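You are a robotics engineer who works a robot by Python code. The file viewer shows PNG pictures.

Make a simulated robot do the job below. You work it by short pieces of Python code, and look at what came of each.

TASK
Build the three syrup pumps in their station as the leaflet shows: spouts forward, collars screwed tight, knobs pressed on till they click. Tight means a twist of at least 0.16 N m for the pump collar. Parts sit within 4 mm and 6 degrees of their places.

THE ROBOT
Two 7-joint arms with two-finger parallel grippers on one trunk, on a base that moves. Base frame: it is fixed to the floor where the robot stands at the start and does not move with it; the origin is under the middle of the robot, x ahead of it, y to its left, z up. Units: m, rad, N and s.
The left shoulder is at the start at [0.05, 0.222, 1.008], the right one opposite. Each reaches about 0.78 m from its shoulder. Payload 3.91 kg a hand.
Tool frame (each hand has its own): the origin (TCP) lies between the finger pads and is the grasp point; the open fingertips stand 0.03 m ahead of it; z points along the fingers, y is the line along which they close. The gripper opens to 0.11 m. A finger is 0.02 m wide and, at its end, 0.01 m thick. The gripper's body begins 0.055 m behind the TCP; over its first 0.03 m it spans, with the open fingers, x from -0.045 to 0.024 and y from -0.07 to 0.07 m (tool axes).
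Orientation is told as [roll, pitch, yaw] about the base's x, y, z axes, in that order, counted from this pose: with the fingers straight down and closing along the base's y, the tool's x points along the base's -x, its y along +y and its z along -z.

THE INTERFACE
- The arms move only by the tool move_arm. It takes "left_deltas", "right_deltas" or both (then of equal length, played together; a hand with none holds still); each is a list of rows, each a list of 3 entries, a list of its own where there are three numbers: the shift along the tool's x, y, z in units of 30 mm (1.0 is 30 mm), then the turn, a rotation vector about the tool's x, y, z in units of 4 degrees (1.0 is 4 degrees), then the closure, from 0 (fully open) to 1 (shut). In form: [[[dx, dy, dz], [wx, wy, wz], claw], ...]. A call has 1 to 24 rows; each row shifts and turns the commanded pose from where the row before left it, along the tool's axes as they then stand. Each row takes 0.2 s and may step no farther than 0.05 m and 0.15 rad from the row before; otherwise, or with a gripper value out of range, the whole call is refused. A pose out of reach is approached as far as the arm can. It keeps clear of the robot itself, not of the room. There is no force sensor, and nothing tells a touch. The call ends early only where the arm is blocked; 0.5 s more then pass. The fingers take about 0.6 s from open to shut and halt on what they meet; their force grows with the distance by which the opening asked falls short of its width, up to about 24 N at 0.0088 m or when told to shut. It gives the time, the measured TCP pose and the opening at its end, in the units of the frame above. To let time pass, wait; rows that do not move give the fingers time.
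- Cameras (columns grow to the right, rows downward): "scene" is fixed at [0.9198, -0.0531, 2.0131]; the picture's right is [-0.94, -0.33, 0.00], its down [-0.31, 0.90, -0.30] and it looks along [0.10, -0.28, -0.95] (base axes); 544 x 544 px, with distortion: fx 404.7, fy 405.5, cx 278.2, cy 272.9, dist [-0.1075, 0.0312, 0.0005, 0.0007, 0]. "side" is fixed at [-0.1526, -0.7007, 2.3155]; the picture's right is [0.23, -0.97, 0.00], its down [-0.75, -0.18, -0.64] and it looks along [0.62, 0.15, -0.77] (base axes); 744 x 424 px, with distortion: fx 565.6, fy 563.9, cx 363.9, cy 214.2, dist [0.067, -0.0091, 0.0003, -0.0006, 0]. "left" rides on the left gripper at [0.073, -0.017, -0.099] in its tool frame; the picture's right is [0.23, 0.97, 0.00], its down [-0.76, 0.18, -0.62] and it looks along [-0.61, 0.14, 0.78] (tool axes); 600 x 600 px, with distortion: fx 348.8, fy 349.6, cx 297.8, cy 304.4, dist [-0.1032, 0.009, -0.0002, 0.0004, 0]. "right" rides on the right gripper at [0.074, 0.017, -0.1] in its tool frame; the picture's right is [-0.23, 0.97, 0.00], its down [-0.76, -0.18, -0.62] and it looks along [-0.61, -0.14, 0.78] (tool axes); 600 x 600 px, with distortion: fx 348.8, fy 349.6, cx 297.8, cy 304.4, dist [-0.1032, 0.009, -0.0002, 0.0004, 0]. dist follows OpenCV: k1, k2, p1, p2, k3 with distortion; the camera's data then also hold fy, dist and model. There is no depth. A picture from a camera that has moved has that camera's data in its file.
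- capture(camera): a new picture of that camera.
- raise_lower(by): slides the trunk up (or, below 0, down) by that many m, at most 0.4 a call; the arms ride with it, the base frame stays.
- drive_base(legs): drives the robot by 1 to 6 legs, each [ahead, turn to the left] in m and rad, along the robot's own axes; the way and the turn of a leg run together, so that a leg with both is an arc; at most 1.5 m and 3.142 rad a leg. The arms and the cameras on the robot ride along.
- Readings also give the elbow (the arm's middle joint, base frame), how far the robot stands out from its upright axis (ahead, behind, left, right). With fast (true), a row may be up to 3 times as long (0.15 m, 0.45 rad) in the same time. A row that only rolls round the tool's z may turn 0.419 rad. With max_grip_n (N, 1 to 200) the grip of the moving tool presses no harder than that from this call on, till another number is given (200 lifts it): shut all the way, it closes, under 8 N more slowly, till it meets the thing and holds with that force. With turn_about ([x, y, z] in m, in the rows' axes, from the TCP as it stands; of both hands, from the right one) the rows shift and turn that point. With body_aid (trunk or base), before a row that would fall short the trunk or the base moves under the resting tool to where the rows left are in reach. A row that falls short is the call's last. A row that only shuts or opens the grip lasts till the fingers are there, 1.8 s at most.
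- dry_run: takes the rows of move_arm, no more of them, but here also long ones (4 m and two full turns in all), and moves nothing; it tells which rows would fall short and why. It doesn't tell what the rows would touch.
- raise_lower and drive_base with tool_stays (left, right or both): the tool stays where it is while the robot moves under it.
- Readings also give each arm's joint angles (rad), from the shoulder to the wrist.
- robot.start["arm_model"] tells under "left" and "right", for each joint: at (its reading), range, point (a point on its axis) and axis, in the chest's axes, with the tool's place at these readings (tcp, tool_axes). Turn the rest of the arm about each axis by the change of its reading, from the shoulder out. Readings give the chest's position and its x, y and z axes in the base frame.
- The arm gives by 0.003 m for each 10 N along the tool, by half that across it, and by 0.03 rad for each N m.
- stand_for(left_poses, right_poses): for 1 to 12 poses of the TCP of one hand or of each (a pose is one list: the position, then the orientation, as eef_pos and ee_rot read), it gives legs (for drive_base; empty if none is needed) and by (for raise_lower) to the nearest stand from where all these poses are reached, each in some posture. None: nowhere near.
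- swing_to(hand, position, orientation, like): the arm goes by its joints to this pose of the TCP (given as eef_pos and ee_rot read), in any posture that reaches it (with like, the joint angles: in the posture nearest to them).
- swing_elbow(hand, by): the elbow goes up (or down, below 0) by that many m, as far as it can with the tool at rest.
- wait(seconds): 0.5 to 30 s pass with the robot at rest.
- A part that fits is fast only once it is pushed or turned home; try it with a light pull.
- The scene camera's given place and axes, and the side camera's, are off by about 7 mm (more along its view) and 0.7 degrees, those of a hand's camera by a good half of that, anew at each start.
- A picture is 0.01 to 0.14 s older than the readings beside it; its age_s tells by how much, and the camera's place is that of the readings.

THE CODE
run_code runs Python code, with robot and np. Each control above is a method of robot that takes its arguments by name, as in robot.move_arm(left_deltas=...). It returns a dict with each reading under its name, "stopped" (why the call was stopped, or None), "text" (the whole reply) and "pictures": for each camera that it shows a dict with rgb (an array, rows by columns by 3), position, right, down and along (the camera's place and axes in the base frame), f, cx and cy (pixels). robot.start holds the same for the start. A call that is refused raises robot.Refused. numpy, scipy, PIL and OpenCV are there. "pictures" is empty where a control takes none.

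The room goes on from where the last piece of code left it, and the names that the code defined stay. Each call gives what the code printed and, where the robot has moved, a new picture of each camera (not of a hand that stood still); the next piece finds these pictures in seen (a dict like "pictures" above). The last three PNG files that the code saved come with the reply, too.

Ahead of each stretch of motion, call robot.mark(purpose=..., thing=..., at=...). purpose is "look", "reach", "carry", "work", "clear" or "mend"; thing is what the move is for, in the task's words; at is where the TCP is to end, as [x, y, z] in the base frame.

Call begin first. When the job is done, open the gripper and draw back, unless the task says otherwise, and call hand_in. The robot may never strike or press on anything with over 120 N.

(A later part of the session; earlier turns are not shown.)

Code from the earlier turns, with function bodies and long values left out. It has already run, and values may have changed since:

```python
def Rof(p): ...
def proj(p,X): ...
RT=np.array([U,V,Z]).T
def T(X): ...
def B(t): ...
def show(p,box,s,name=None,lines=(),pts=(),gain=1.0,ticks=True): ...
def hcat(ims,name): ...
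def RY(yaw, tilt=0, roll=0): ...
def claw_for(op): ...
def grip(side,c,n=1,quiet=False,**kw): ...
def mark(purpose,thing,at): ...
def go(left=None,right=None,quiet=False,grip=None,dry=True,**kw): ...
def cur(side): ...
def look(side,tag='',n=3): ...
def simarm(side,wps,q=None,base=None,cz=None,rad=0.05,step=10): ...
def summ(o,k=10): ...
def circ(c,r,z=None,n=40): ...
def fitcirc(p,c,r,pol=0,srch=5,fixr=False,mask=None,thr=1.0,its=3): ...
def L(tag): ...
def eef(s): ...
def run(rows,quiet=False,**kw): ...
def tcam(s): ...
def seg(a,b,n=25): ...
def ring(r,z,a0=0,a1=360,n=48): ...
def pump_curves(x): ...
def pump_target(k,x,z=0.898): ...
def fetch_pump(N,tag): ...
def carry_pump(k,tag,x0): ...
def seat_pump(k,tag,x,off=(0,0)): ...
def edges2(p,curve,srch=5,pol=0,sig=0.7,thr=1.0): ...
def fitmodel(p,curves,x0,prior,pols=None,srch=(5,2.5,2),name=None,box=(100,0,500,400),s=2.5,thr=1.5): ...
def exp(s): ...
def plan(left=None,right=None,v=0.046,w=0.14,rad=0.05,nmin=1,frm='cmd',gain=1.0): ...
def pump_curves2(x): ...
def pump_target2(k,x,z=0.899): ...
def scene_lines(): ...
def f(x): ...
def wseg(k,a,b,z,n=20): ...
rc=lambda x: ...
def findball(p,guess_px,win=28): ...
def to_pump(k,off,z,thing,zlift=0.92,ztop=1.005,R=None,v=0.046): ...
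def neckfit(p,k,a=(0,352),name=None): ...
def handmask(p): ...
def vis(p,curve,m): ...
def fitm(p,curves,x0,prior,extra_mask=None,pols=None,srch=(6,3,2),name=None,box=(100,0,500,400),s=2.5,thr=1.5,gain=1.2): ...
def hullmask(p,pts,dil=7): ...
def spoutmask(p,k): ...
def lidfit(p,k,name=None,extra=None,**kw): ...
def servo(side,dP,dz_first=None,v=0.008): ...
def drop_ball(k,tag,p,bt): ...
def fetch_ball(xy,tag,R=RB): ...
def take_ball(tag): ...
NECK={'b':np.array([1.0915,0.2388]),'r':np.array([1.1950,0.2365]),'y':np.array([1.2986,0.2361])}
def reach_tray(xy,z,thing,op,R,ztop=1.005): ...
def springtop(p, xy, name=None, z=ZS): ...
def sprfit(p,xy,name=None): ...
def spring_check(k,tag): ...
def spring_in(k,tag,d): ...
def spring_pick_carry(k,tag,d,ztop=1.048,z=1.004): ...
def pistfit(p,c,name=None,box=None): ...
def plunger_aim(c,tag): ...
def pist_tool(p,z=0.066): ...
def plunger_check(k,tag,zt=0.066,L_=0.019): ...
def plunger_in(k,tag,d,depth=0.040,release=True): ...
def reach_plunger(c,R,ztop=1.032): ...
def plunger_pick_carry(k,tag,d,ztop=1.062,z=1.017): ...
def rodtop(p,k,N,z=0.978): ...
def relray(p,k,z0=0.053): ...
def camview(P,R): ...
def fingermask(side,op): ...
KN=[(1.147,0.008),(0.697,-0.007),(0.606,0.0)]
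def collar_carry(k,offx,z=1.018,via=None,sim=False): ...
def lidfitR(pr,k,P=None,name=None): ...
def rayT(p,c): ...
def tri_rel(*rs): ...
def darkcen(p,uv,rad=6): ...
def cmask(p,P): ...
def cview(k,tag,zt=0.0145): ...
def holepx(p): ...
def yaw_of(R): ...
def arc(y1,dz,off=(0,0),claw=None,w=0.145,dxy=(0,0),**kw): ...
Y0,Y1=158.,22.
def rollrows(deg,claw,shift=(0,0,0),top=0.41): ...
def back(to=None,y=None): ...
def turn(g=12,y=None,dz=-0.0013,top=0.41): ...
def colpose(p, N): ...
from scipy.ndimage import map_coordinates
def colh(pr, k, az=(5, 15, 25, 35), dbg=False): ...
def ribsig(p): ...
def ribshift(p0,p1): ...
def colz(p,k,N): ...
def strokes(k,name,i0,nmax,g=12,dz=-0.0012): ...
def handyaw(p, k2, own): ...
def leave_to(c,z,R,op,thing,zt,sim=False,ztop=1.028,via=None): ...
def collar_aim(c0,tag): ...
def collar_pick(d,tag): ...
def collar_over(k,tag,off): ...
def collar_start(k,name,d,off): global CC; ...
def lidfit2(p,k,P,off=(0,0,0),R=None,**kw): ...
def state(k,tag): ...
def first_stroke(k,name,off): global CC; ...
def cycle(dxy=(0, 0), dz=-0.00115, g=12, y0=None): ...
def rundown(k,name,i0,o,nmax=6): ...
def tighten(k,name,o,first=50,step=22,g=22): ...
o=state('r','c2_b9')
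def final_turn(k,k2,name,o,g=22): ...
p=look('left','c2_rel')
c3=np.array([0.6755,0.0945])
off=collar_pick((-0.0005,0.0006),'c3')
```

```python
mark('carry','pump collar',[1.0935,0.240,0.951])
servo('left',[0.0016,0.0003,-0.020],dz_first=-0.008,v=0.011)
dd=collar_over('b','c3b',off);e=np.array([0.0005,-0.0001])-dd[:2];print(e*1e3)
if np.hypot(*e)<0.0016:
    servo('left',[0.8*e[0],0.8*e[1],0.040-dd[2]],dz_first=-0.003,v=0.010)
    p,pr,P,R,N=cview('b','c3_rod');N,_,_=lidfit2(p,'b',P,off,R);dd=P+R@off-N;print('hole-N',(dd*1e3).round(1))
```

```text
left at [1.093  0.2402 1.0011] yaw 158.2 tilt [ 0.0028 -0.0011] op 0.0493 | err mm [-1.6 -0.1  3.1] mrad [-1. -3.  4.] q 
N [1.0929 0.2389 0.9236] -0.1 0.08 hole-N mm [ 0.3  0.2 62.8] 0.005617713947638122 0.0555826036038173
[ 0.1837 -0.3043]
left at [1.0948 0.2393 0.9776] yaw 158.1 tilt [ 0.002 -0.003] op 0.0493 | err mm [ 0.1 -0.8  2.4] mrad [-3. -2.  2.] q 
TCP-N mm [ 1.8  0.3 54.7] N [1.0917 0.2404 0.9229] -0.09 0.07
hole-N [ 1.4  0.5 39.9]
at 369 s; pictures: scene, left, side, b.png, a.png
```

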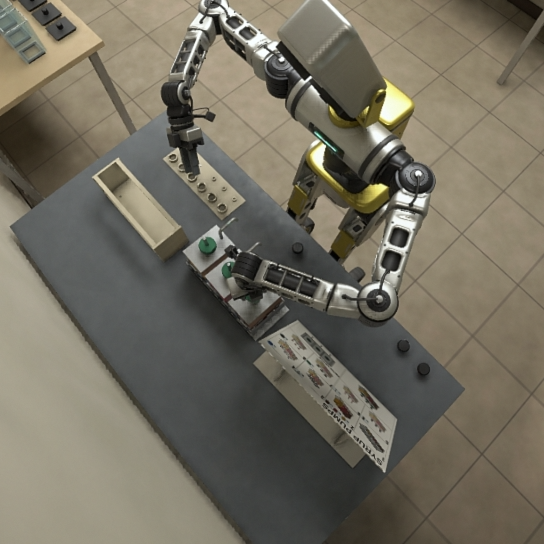

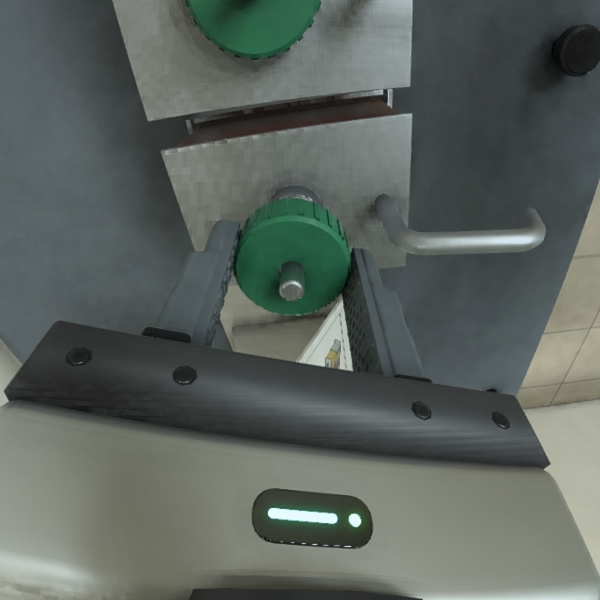

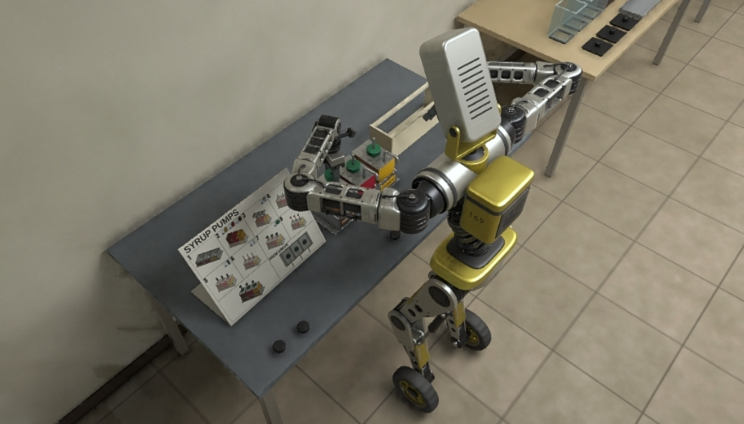

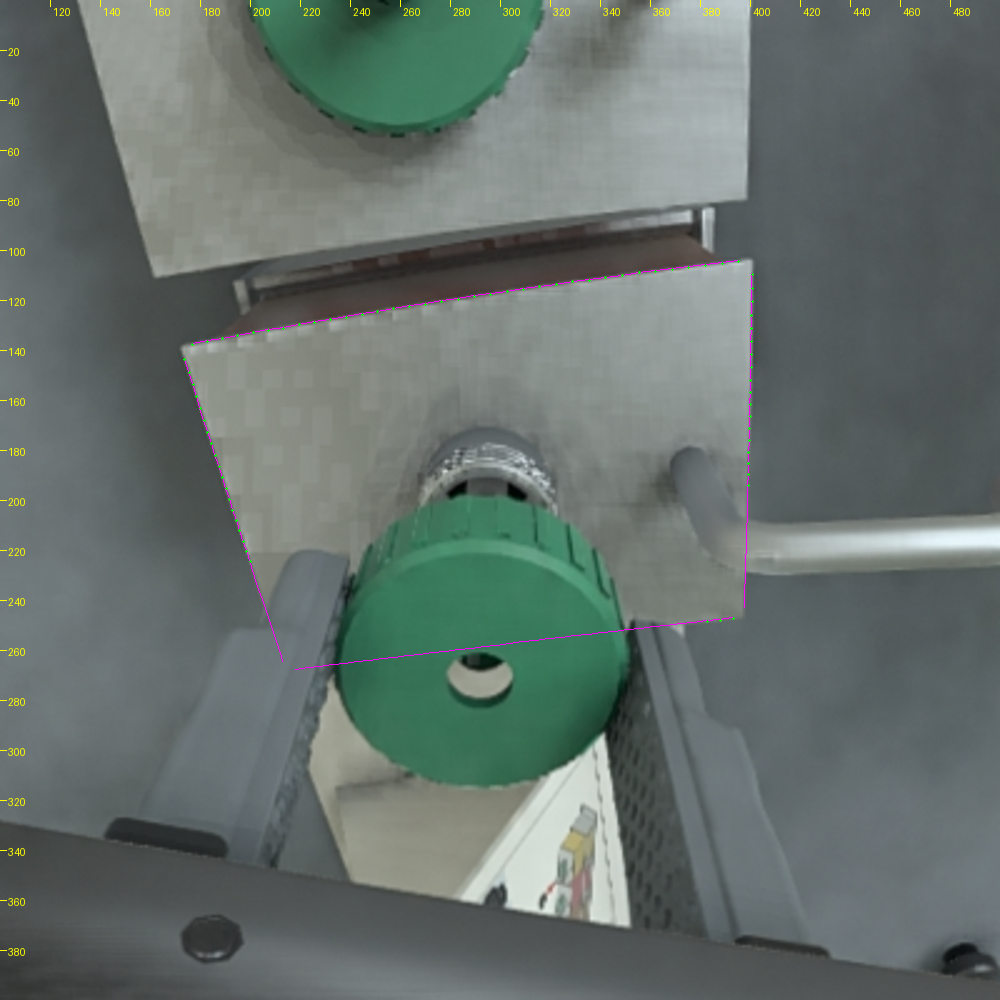

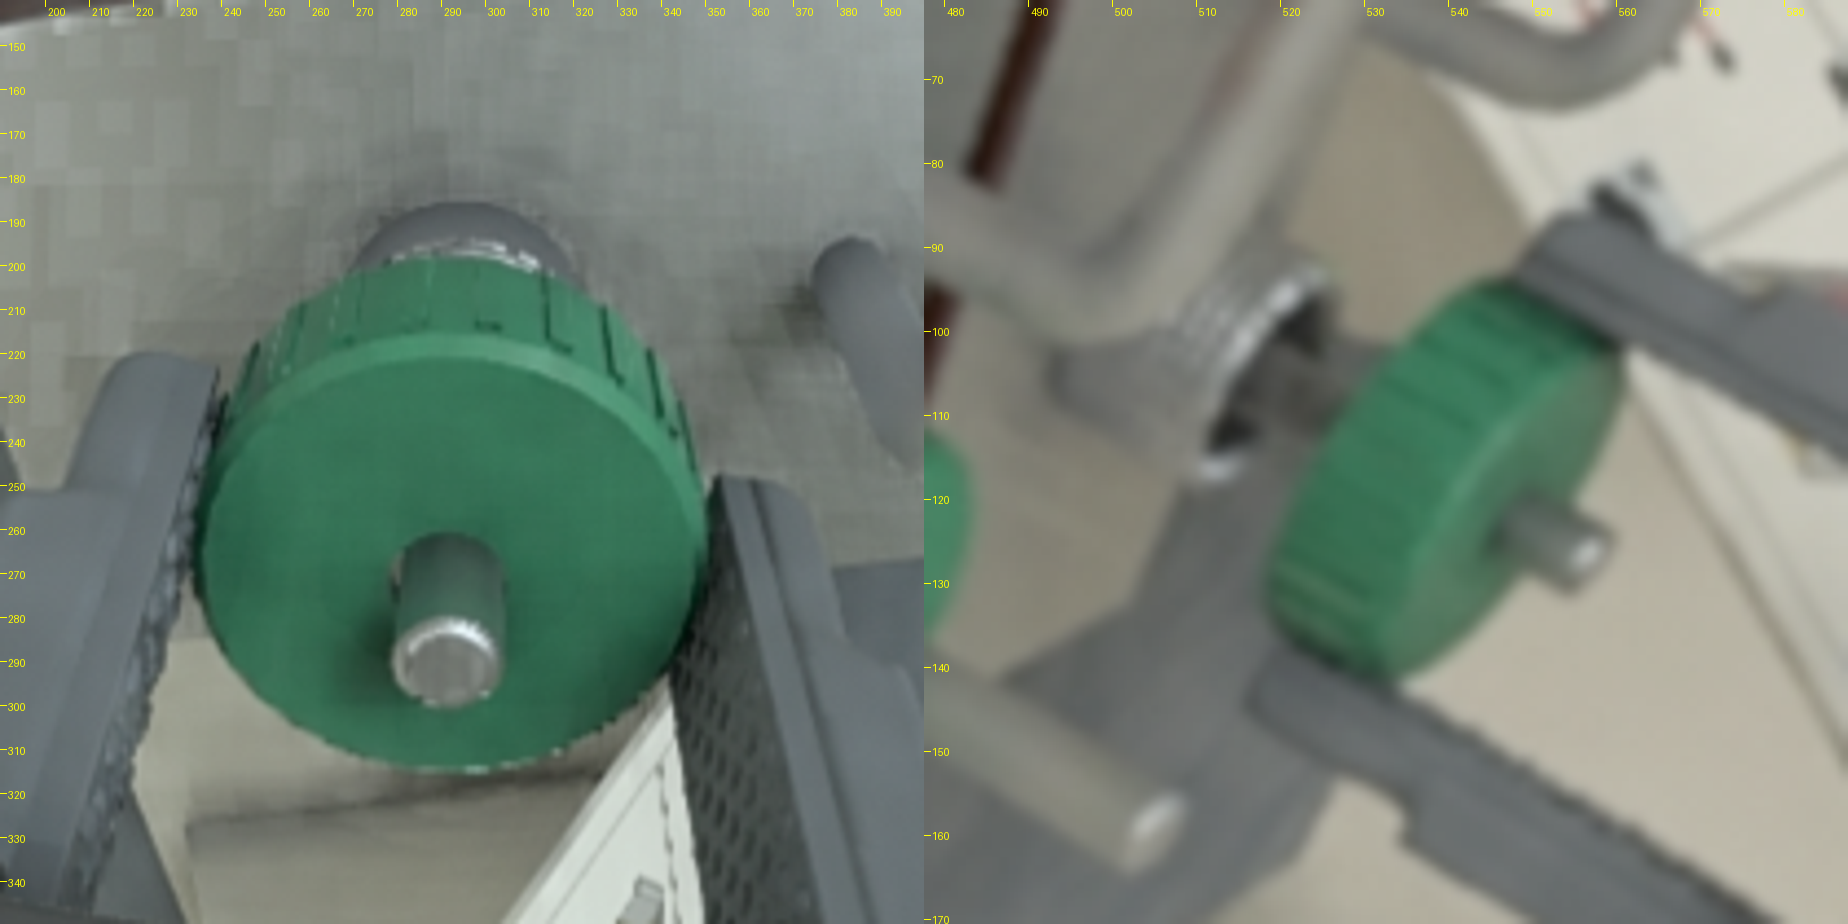

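```python
servo('left',[-0.0013,-0.0004,-0.0259],dz_first=-0.010,v=0.010)
p=look('left','c3_d1');P,R=cur('left');N,yw,er=lidfit2(p,'b',P,off,R);h=colz(p,'b',N);dd=P+R@off-N;print('landed: hole-N',(dd*1e3).round(1),'rim',round(h,1),er)
if h<-3.5 and np.hypot(*dd[:2])<0.001:
    o=first_stroke('b','c3',off);p=o[3]
show(p,(190,140,400,350),4,'a.png',gain=1.2)
```

```text
left at [1.093  0.2382 0.9527] yaw 158.2 tilt [ 0.0009 -0.0004] op 0.0493 | err mm [-0.5 -1.5  3.4] mrad [-0. -1.  4.] q 
landed: hole-N [-0.  -0.1 15.2] rim -4.3 0.09
left at [1.0913 0.2393 0.9525] yaw 22.1 tilt [0.0005 0.0013] op 0.0493 | err mm [-1.2 -0.3  4. ] mrad [ 1. -1.  2.] q 
left at [1.0928 0.2378 0.9505] yaw 158.6 tilt [-0.0011 -0.0028] op 0.0595 | err mm [-0.2 -2.   2. ] mrad [-3.  1. 10.] q 
== c3_b2: rim -5.2 lid yaw -0.27 (0.1) TCP-N [-0.  -0.7 28.2]
at 377 s; pictures: scene, left, side, a.png
```

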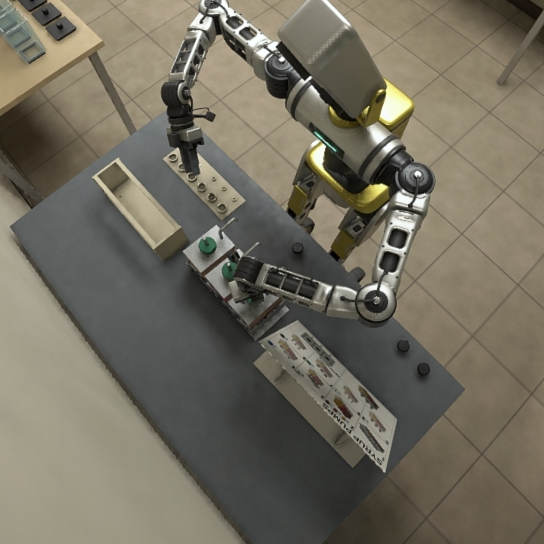

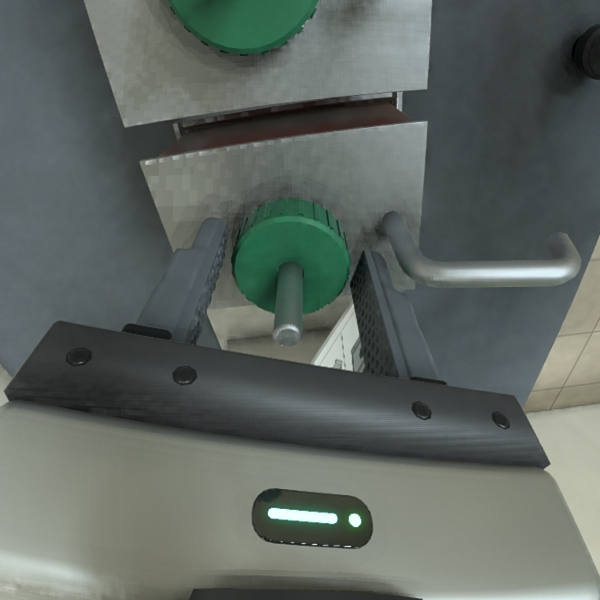

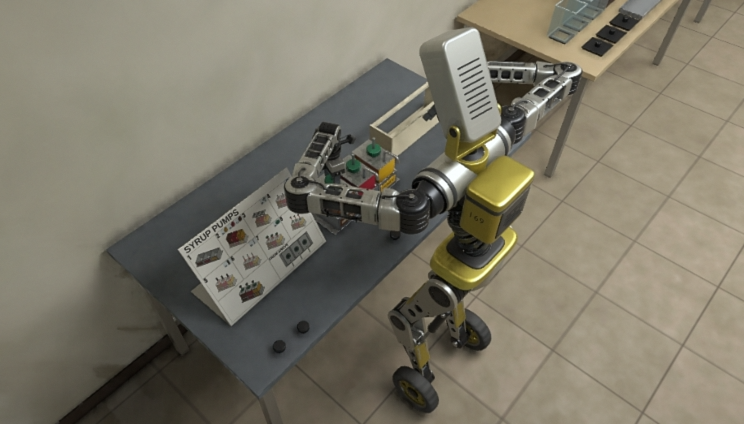

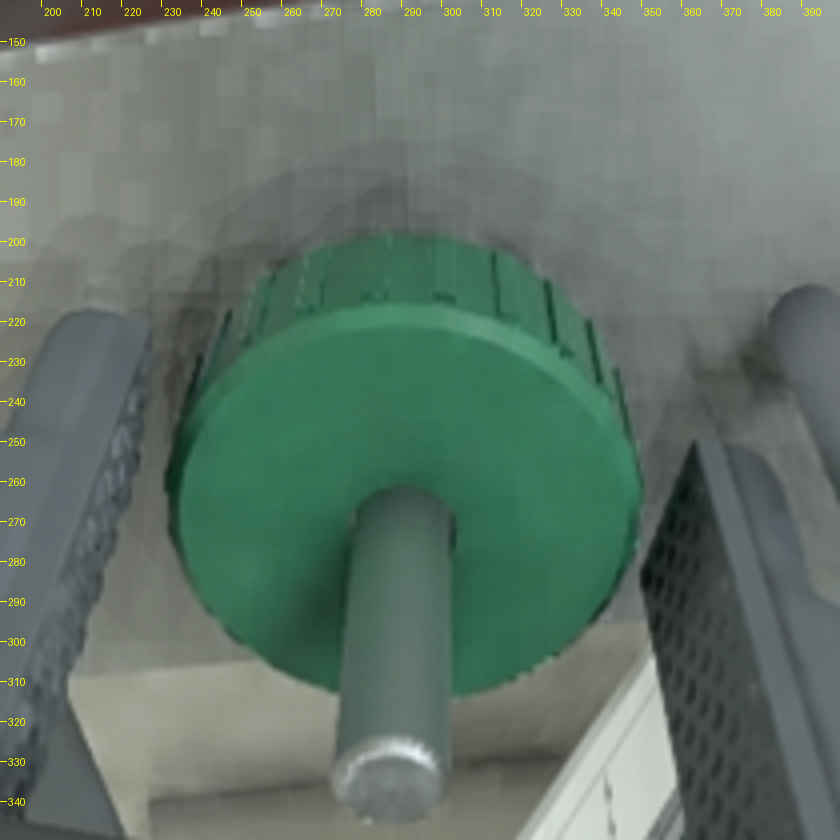

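```python
for i in range(2,8):
    h,yw,e,p=o
    if abs(yw)>1.5 or np.hypot(*e[:2])>0.003 or h<-12.3: print('stop');break
    r=cycle(dxy=-0.35*e[:2])
    if r['stopped']: print(r['stopped']);break
    o=state('b',f'c3_b{i+1}')
    if o[0]>h-0.4: print('no feed');break
show(o[3],(190,140,400,370),4,'a.png',gain=1.2)
```

```text
== c3_b3: rim -6.2 lid yaw -0.15 (0.13) TCP-N [ 0.6  0.7 27.2]
== c3_b4: rim -7.3 lid yaw 0.13 (0.11) TCP-N [-0.2 -0.2 26.2]
== c3_b5: rim -8.4 lid yaw -1.41 (0.12) TCP-N [ 1.6  0.8 24.6]
== c3_b6: rim -9.6 lid yaw -0.27 (0.11) TCP-N [-1.5 -1.5 24.2]
== c3_b7: rim -10.6 lid yaw -0.4 (0.1) TCP-N [-0.1  1.  23. ]
== c3_b8: rim -11.7 lid yaw -0.23 (0.11) TCP-N [ 0.2  0.9 22.5]
at 405 s; pictures: scene, left, side, a.png
```

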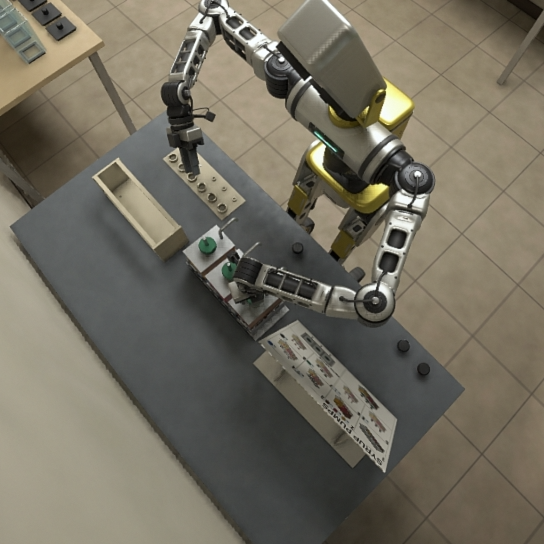

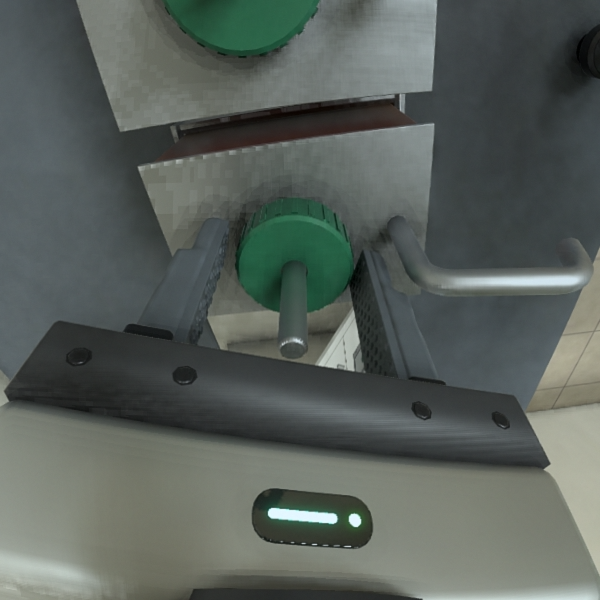

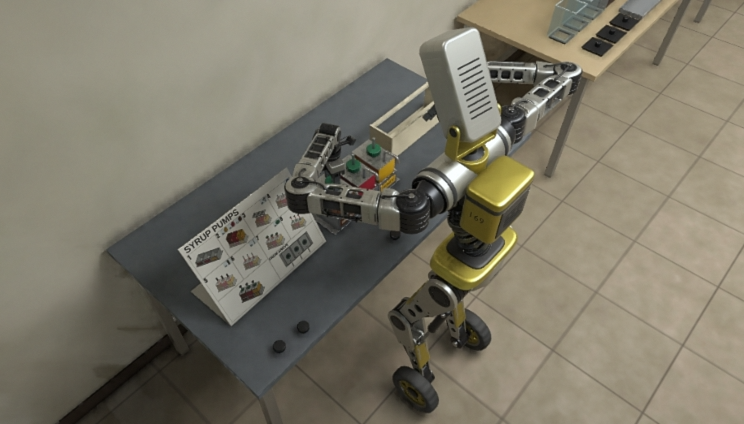

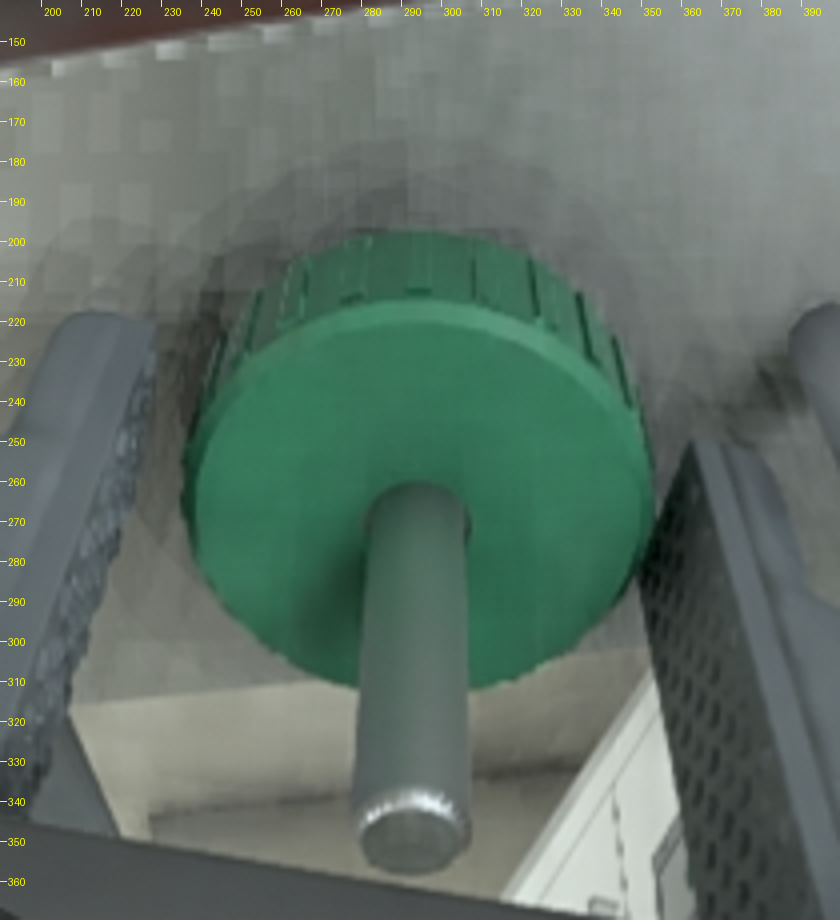

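```python
h,yw,e,pb=o
r=run({'left_deltas':[[[0,0,0],[0,0,0],1.0]]+rollrows(136,1.0,(-0.35*e[0],-0.35*e[1],-0.001),top=0.33)},quiet=True,max_grip_n=22)
p=look('left','c3_s8');P,R=cur('left');N,yw,er=lidfit2(p,'b',P);rs=ribshift(pb,p)
print(f'ribs {rs[0]} ({rs[1]}) lid yaw {yw} ({er}) rim {colz(p,"b",N):.1f} TCP-N',((P-N)*1e3).round(1),r['left_joint angles'],'cam yaw',yaw_of(R))
hcat([show(pb,(210,170,375,370),5,gain=1.2),show(p,(210,170,375,370),5,gain=1.2)],'a.png')
```

```text
left at [1.0907 0.2397 0.9451] yaw 23.6 tilt [-0.0016  0.0037] op 0.0484 | err mm [-2.1  0.1  4.5] mrad [ 4.  2. 27.] q 
ribs -5.75 (0.62) lid yaw -1.54 (0.11) rim -12.7 TCP-N [ 0.7  0.3 21.1] [1.527, 0.541, -1.707, 1.651, 1.517, -1.417, -0.021] cam yaw 23.59875286903049
at 408 s; pictures: scene, left, side, a.png
```

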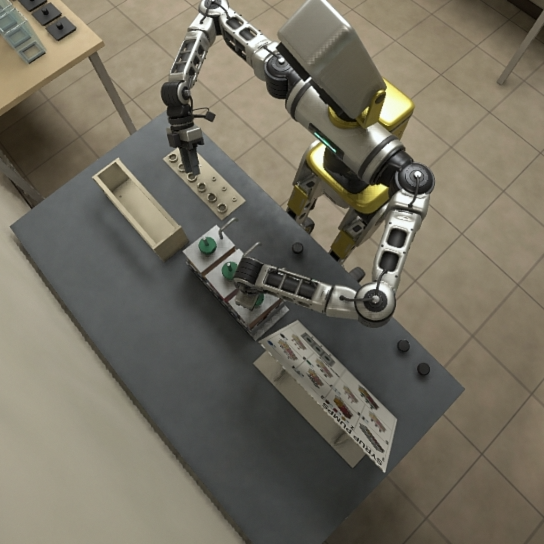

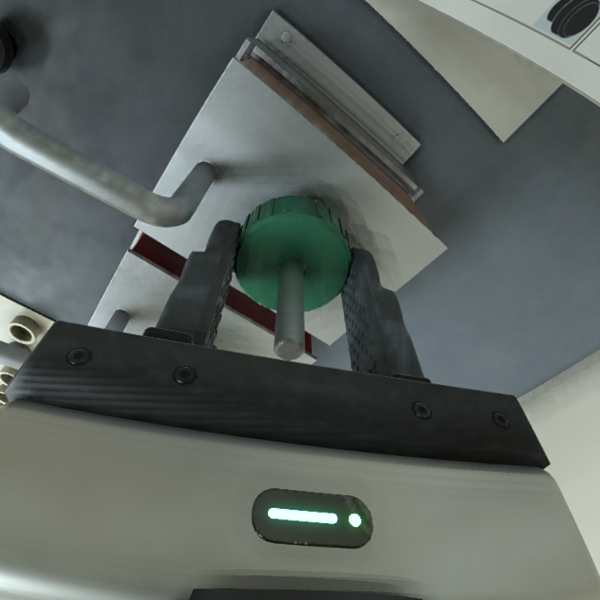

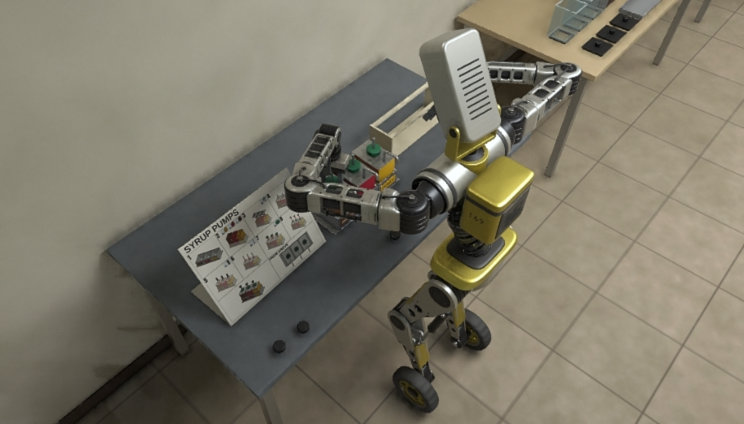

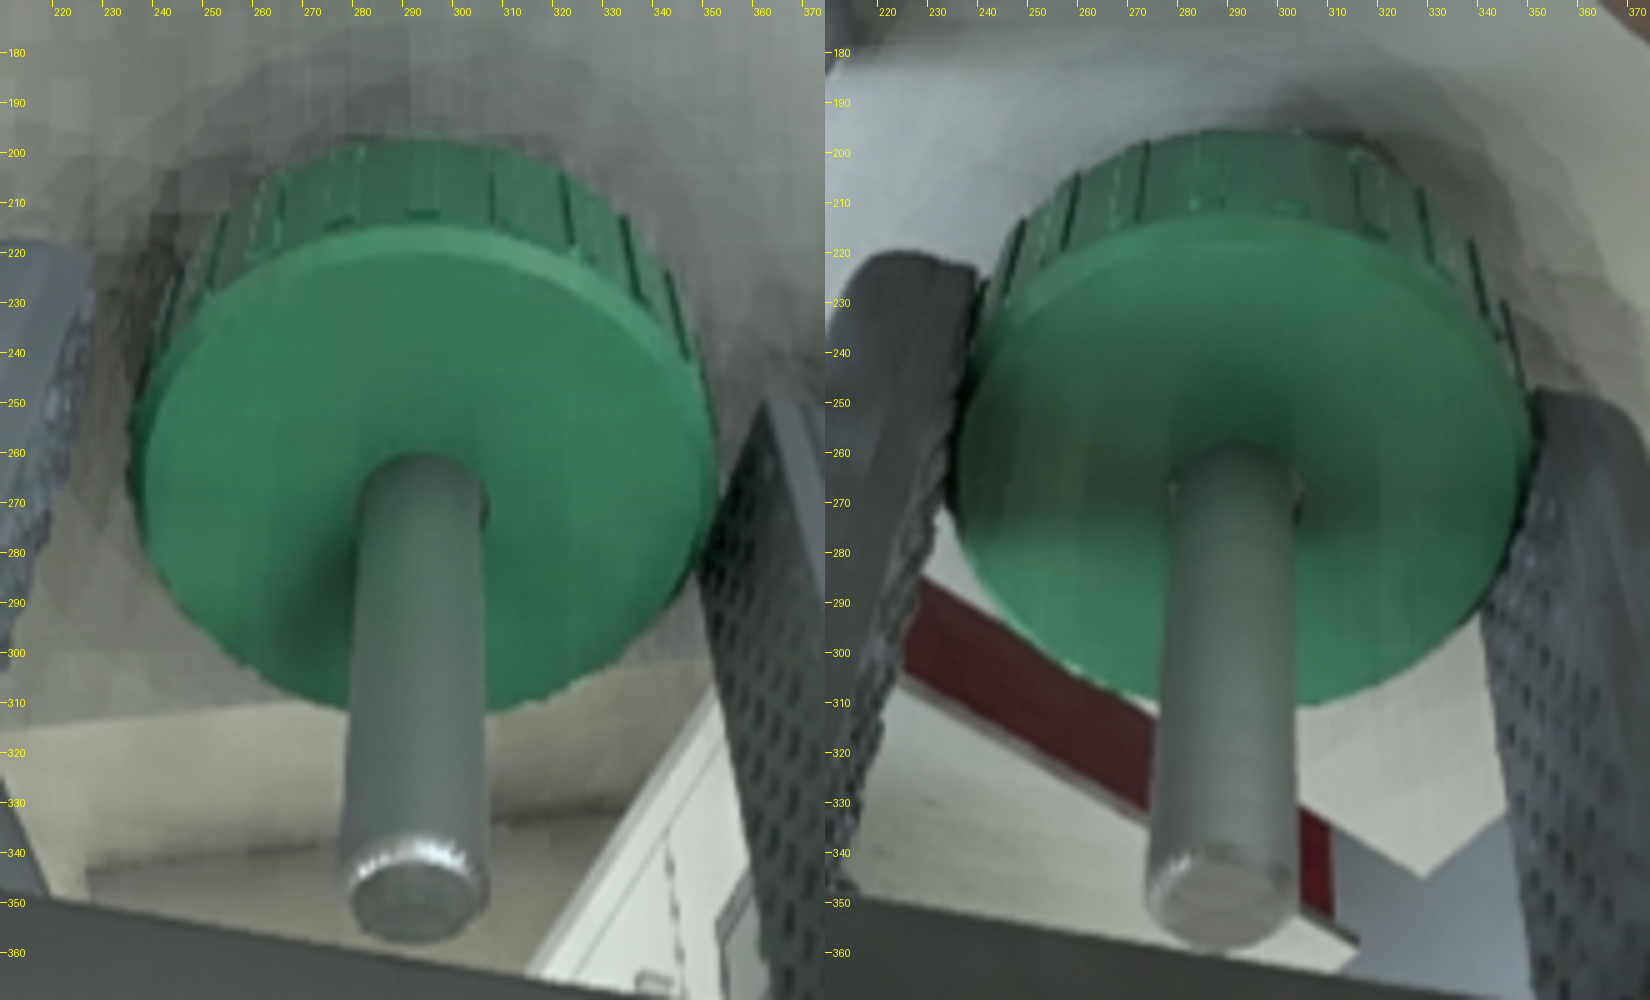

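```python
p0=L('side0');c=fitcirc(p0,[*KN[0],0.787],0.0155,pol=0,srch=6);print(c)
p1=L('c3_above');p2=L('c2_pre')
hcat([show(p0,(125,55,190,120),9,gain=1.8,ticks=False),show(p1,(455,350,515,410),9.7,gain=1.8,ticks=False),show(p2,(435,160,545,270),5.3,gain=1.8,ticks=False)],'a.png')
for q,j in((L('c1_above'),0),(L('c2_above'),0),(L('c3_above'),0),(L('c2_pre'),1),(L('c3_pre'),2)):
    print(j,fitcirc(q,[*KN[j],0.787],0.0155,pol=0,srch=4))
P,_=exp('left');RK=RY(60)
wpk=[([P[0],P[1],1.028],None,claw_for(0.06)),([1.135,0.07,1.02],RY(45)),([KN[0][0],KN[0][1]+0.004,0.90],RK),([*KN[0],0.835],RK)]
summ(simarm('left',wpk,step=20,rad=0.05),5)
rows=plan(left=wpk,rad=[0.02,0.06,0.03]);print(robot.dry_run(**rows)['text'])
```

```text
(array([1.1491, 0.0078, 0.787 ]), np.float64(0.01590120336652986), 0.1528763435334514, 66)
0 (array([1.1487, 0.0082, 0.787 ]), np.float64(0.015793414582994422), 0.2432557609378487, 61)
0 (array([1.1486, 0.007 , 0.787 ]), np.float64(0.015766963073605002), 0.2366443480529938, 61)
0 (array([1.1497, 0.0121, 0.787 ]), np.float64(0.018309793351476433), 0.13063197464817378, 70)
1 (array([ 0.6956, -0.0054,  0.787 ]), np.float64(0.01616822065222047), 0.11158689869411251, 68)
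2 (array([0.6045, 0.0009, 0.787 ]), np.float64(0.01631130153539667), 0.25193794432591676, 46)
[1.0912 0.2387 0.9448] elb [0.842  0.1008 1.1803] leaf 0.177 q [ 1.53  0.54 -1.71  1.65  1.52 -1.42 -0.02]  
[1.092  0.2391 0.9864] elb [0.8403 0.1002 1.1997] leaf 0.203 q [ 1.6   0.55 -1.66  1.67  1.58 -1.49 -0.02]  
[1.0975 0.2199 1.0216] elb [0.8365 0.0975 1.2166] leaf 0.237 q [ 1.66  0.56 -1.63  1.75  1.64 -1.55  0.04]  
[1.1139 0.1548 1.024 ] elb [0.8319 0.0946 1.2212] leaf 0.272 q [ 1.68  0.58 -1.62  1.99  1.65 -1.54  0.46]  
[1.132  0.0815 1.0123] elb [0.8445 0.1012 1.22  ] leaf 0.293 q [ 1.67  0.53 -1.64  2.22  1.63 -1.51  0.92]  
[1.141 0.041 0.96 ] elb [0.8638 0.1107 1.1906] leaf 0.268 q [ 1.57  0.46 -1.75  2.32  1.44 -1.44  1.23]  
[1.1455 0.0187 0.9087] elb [0.8784 0.1131 1.1541] leaf 0.246 q [ 1.45  0.41 -1.87  2.32  1.25 -1.4   1.45]  
[1.147  0.01   0.8675] elb [0.8855 0.1103 1.1275] leaf 0.235 q [ 1.36  0.38 -1.96  2.27  1.11 -1.36  1.48]  
[1.147 0.008 0.835] elb [0.8886 0.106  1.1086] leaf 0.230 q [ 1.29  0.37 -2.02  2.21  1.02 -1.31  1.47]  
every row is in reach
at 408 s; pictures: scene, side, a.png
```

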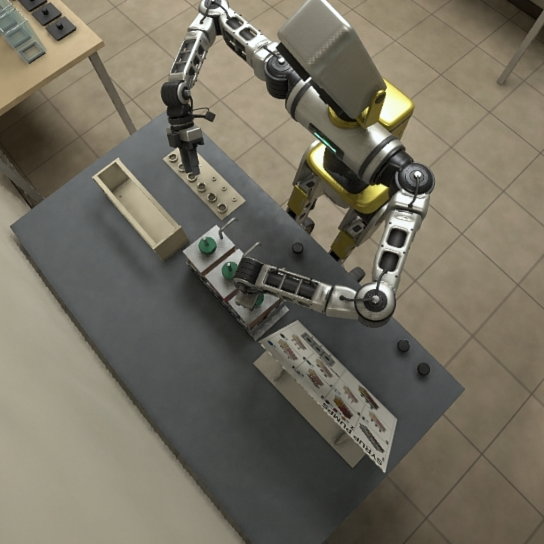

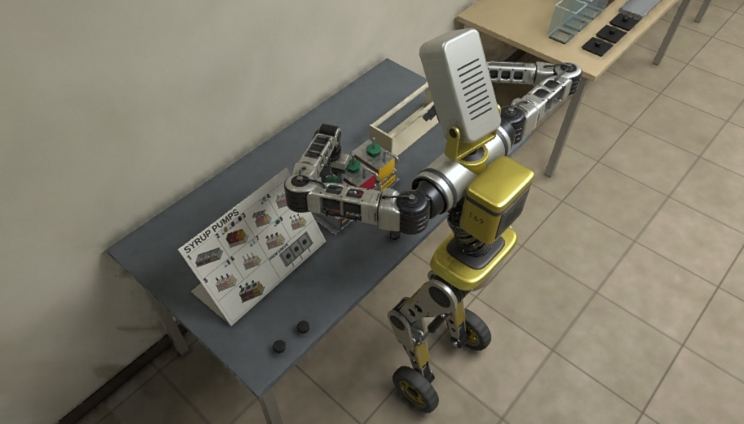

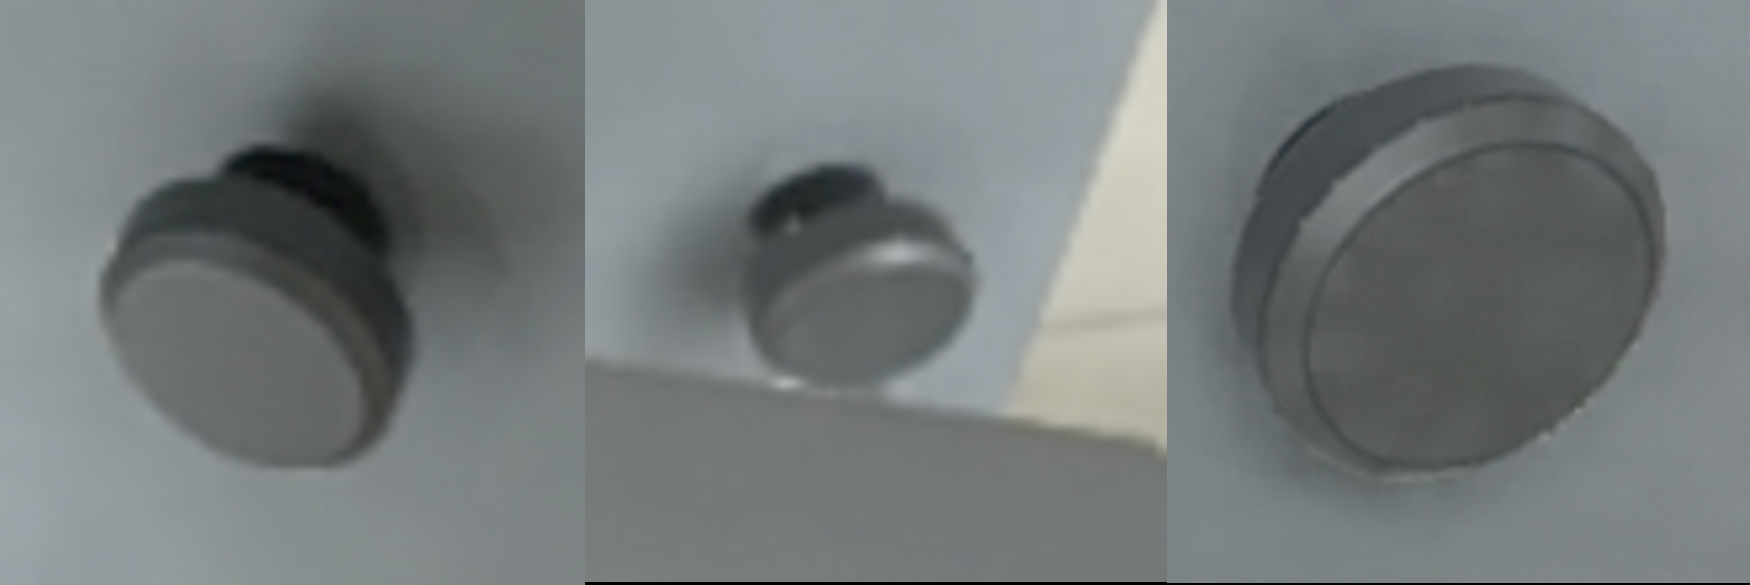

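```python
mark('clear','pump collar',[1.093,0.2395,1.02])
grip('left',claw_for(0.062),quiet=True)
look('left','c3_rel')
KN=[(1.148,0.007),(0.695,-0.0062),(0.604,0.0)]
P,_=exp('left')
wpk=[([P[0],P[1],1.028],None,claw_for(0.06)),([1.135,0.07,1.02],RY(45)),([KN[0][0],KN[0][1]+0.004,0.90],RK),([*KN[0],0.835],RK)]
mark('reach','knob',[*KN[0],0.799]);go(left=wpk,rad=[0.02,0.06,0.03])
def knobfit(p,c0,z,srch=(8,3,2),name=None,a0=None):
    # chamfer's inner and outer circle and the rim's lower edge on the camera side
    o=T(np.array(p['position']));a0=np.degrees(np.arctan2(o[1]-c0[1],o[0]-c0[0]))
    cv=lambda x:[B(ring(x[2],0,0,360,60)+[c0[0]+x[0],c0[1]+x[1],z])]
    return fitm(p,cv,[0,0,0.016],[.004,.004,.0004],srch=srch,name=name,box=(220,160,370,320),s=6,gain=1.6,thr=0.7)
def knob_aim(c0,tag):
    p=look('left',tag+'_pre',6);P,R=cur('left')
    c,r,e,n=fitcirc(p,[c0[0],c0[1],0.787],0.016,pol=1,srch=9);print(c,r,e,n)
    c,r,e,n=fitcirc(p,[c0[0],c0[1],0.787],0.016,pol=-1,srch=9);print(c,r,e,n,'diff',((c-P)*1e3).round(1))
    show(p,(220,160,370,320),6,'a.png',lines=[circ(c,r),circ(c,0.0185,0.784),circ(c,0.0185,0.776),circ(c,0.012,0.76)],gain=1.7);return c-P
d=knob_aim(KN[0],'k1')
```

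```text
left at [1.0919 0.2389 0.943 ] yaw 22.0 tilt [-0.0017  0.0015] op 0.0623 | err mm [-0.9 -0.6  2.4] mrad [1. 2. 0.] q 
left at [1.1522 0.0069 0.8411] yaw 60.2 tilt [-0.0035  0.002 ] op 0.0604 | err mm [ 4.2 -0.1  6.1] mrad [2. 3. 4.] q [1.311, 0.349, -2.018, 2.213, 1.038, -1.318, 1.492]
[1.1494 0.0079 0.787 ] 0.01632589637335128 0.2179595077774002 63
[1.1495 0.0073 0.787 ] 0.015116668339227013 0.0702587694185984 61 diff [ -2.1  -0.3 -52.8]
at 411 s; pictures: scene, left, side, a.png
```

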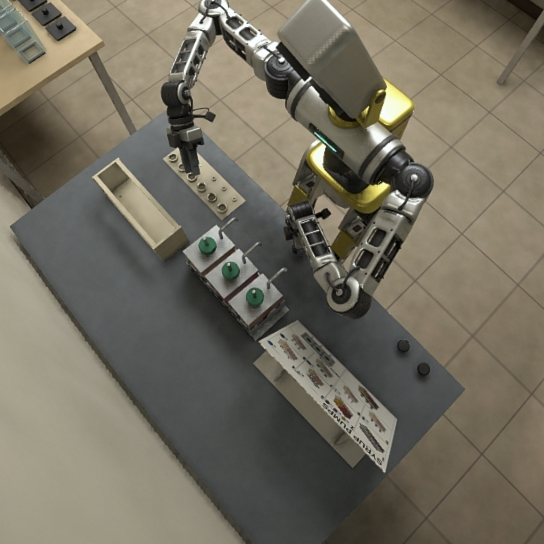

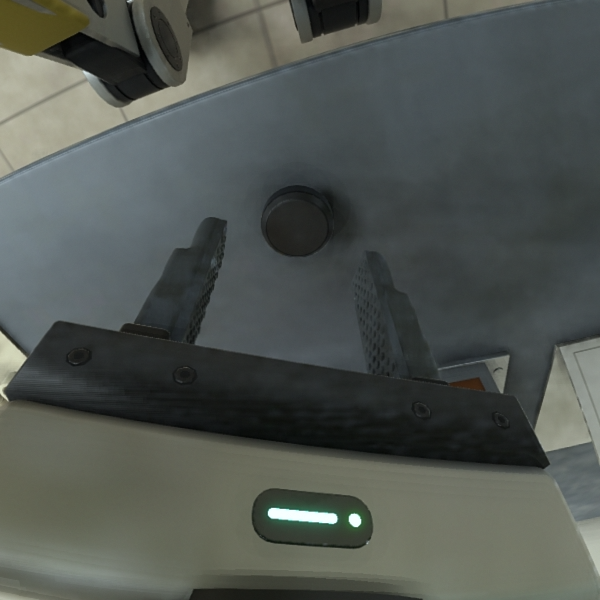

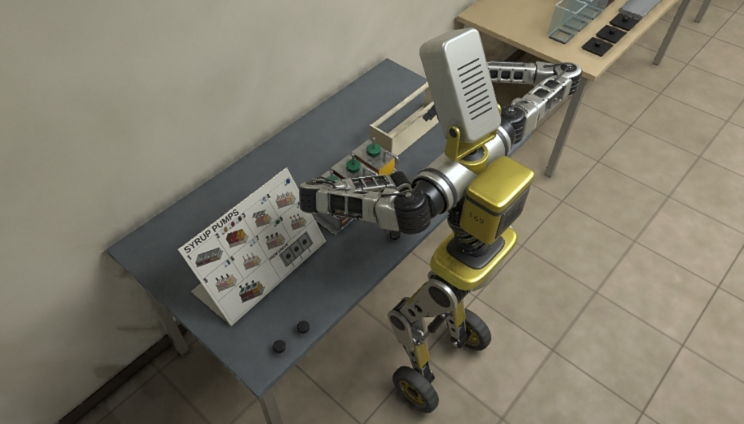

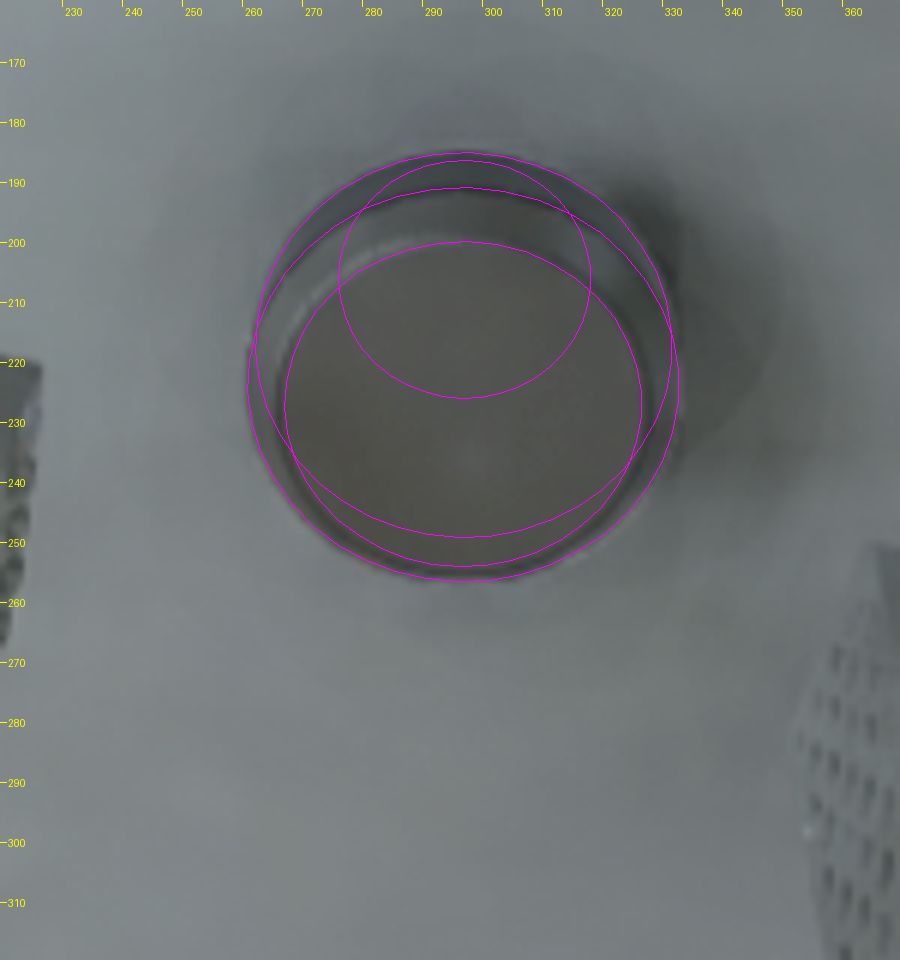

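```python
def tcpT(p):
    o_t,Rc=tcam('left');M=RT.T@Rof(p)@Rc.T;return T(np.array(p['position']))-M@o_t,M
def colz_far(p,k):
    P,R=tcpT(p);N,yw,er=lidfit2(p,k,P)
    a0=np.degrees(np.arctan2(R[1,0],R[0,0]))+180-13
    a=p['rgb'].astype(float);gg=(a[...,1]-(a[...,0]+a[...,2])/2);out=[]
    zs=np.arange(0.026,-0.004,-0.00005)
    for A in np.radians(a0+np.r_[np.arange(-48,-21,3.),np.arange(22,49,3.)]):
        uv=proj(p,B(N+np.stack([0.0243*np.cos(A)+0*zs,0.0243*np.sin(A)+0*zs,zs],1)));s=map_coordinates(gg,[uv[:,1],uv[:,0]],order=1)
        lo=np.median(s[:40]);i0=np.argmax(s>lo+12);hi=np.median(s[i0+20:i0+50]) if i0+21<len(s) else lo+30
        out.append(zs[np.argmax(s>(hi+lo)/2)])
    out=np.array(out)*1e3;return round(np.median(out),2),round(np.median(np.abs(out-np.median(out))),2),er
for k,ts in (('y',['c1_d1','c1_s1','c1_s2','c1_s3','c1_s4','c1_s5','c1_s6','c1_s7','c1_b8','c1_s8','c1_b9','c1_s9']),('r',['c2_d1','c2_b7','c2_b8','c2_t1','c2_t2','c2_t3','c2_t4','c2_b9','c2_fin','c2_rel']),('b',['c3_d1','c3_b7','c3_b8','c3_s8','c3_rel'])):
    print(k,'; '.join(f'{t[3:]} {z[0]}±{z[1]}' for t in ts for z in [colz_far(L(t),k)]))
for t in ['c1_s6','c1_s7','c1_s8','c1_s9']:
    p=L(t);print(t,'cam yaw',round(yaw_of(tcpT(p)[1]),2),handyaw(p,'r','y'))
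```

```text
y d1 19.07±3.18; s1 14.32±0.9; s2 13.12±0.75; s3 12.07±1.0; s4 10.87±1.03; s5 9.77±0.83; s6 8.57±1.03; s7 7.3±0.68; b8 14.35±6.7; s8 6.35±0.55; b9 6.25±0.45; s9 6.17±0.43
r d1 17.5±2.43; b7 18.12±6.6; b8 7.0±0.4; t1 7.15±0.8; t2 26.0±0.0; t3 8.32±1.83; t4 6.52±0.9; b9 6.17±0.83; fin 6.4±1.08; rel 6.2±0.53
b d1 14.82±0.53; b7 7.87±0.5; b8 6.95±0.35; s8 7.05±1.4; rel 12.82±7.25
c1_s6 cam yaw 22.02 (np.float64(22.40407092463217), 0.11)
c1_s7 cam yaw 21.63 (np.float64(22.289834842289206), 0.07)
c1_s8 cam yaw 22.18 (np.float64(22.652869216367478), 0.07)
c1_s9 cam yaw 22.31 (np.float64(23.007345061829007), 0.08)
at 411 s; pictures: b.png
```

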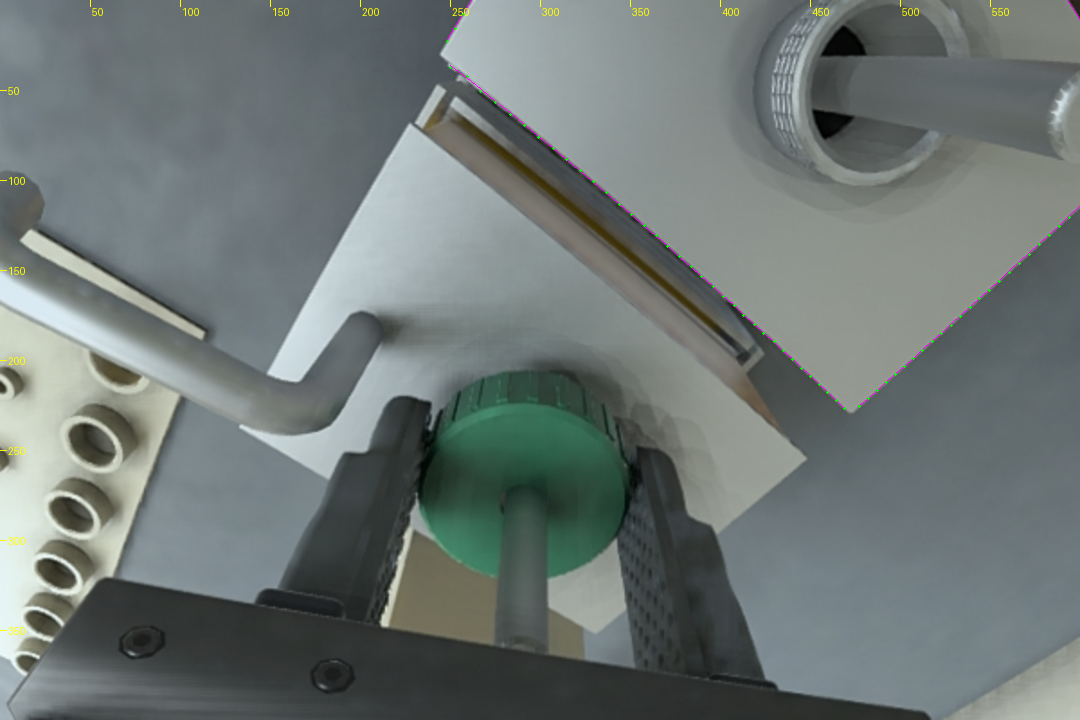

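```python
def knob_pick(d,dz,tag):
    servo('left',[d[0],d[1],dz],v=0.014)
    r=grip('left',1.0,max_grip_n=200);assert 0.034<r['left_opening']<0.039
    p=look('left',tag+'_grip',6);P,R=cur('left');Pe,_=eef('left');zt=(P[2]+Pe[2])/2-0.787
    c,r_,e,n=fitcirc(p,P+R@[0,0,zt],0.0153,pol=-1,srch=6);off=R.T@(c-P);print('top r',r_,e,'off tool',off*1e3)
    show(p,(220,180,370,340),6,'a.png',lines=[circ(c,r_),circ(c-[0,0,.003],0.0185),circ(c-[0,0,.011],0.0185),circ(c-[0,0,.027],0.012)],gain=1.7)
    return off
off=knob_pick((-0.0012,-0.0002),-0.0400,'k1')
```

```text
left at [1.1467 0.0058 0.7974] yaw 60.2 tilt [-0.0045  0.0002] op 0.0604 | err mm [-0.1 -1.   2.4] mrad [0. 4. 4.] q 
left at [1.1466 0.0059 0.7972] yaw 60.2 tilt [-0.0045  0.0002] op 0.0365 | err mm [-0.2 -0.9  2.2] mrad [0. 4. 4.] q [1.223, 0.347, -2.082, 2.122, 0.934, -1.258, 1.468]
top r 0.015050392723966294 0.16778001692057015 off tool [-2.0747 -0.1069 10.5027]
at 413 s; pictures: scene, left, side, a.png
```

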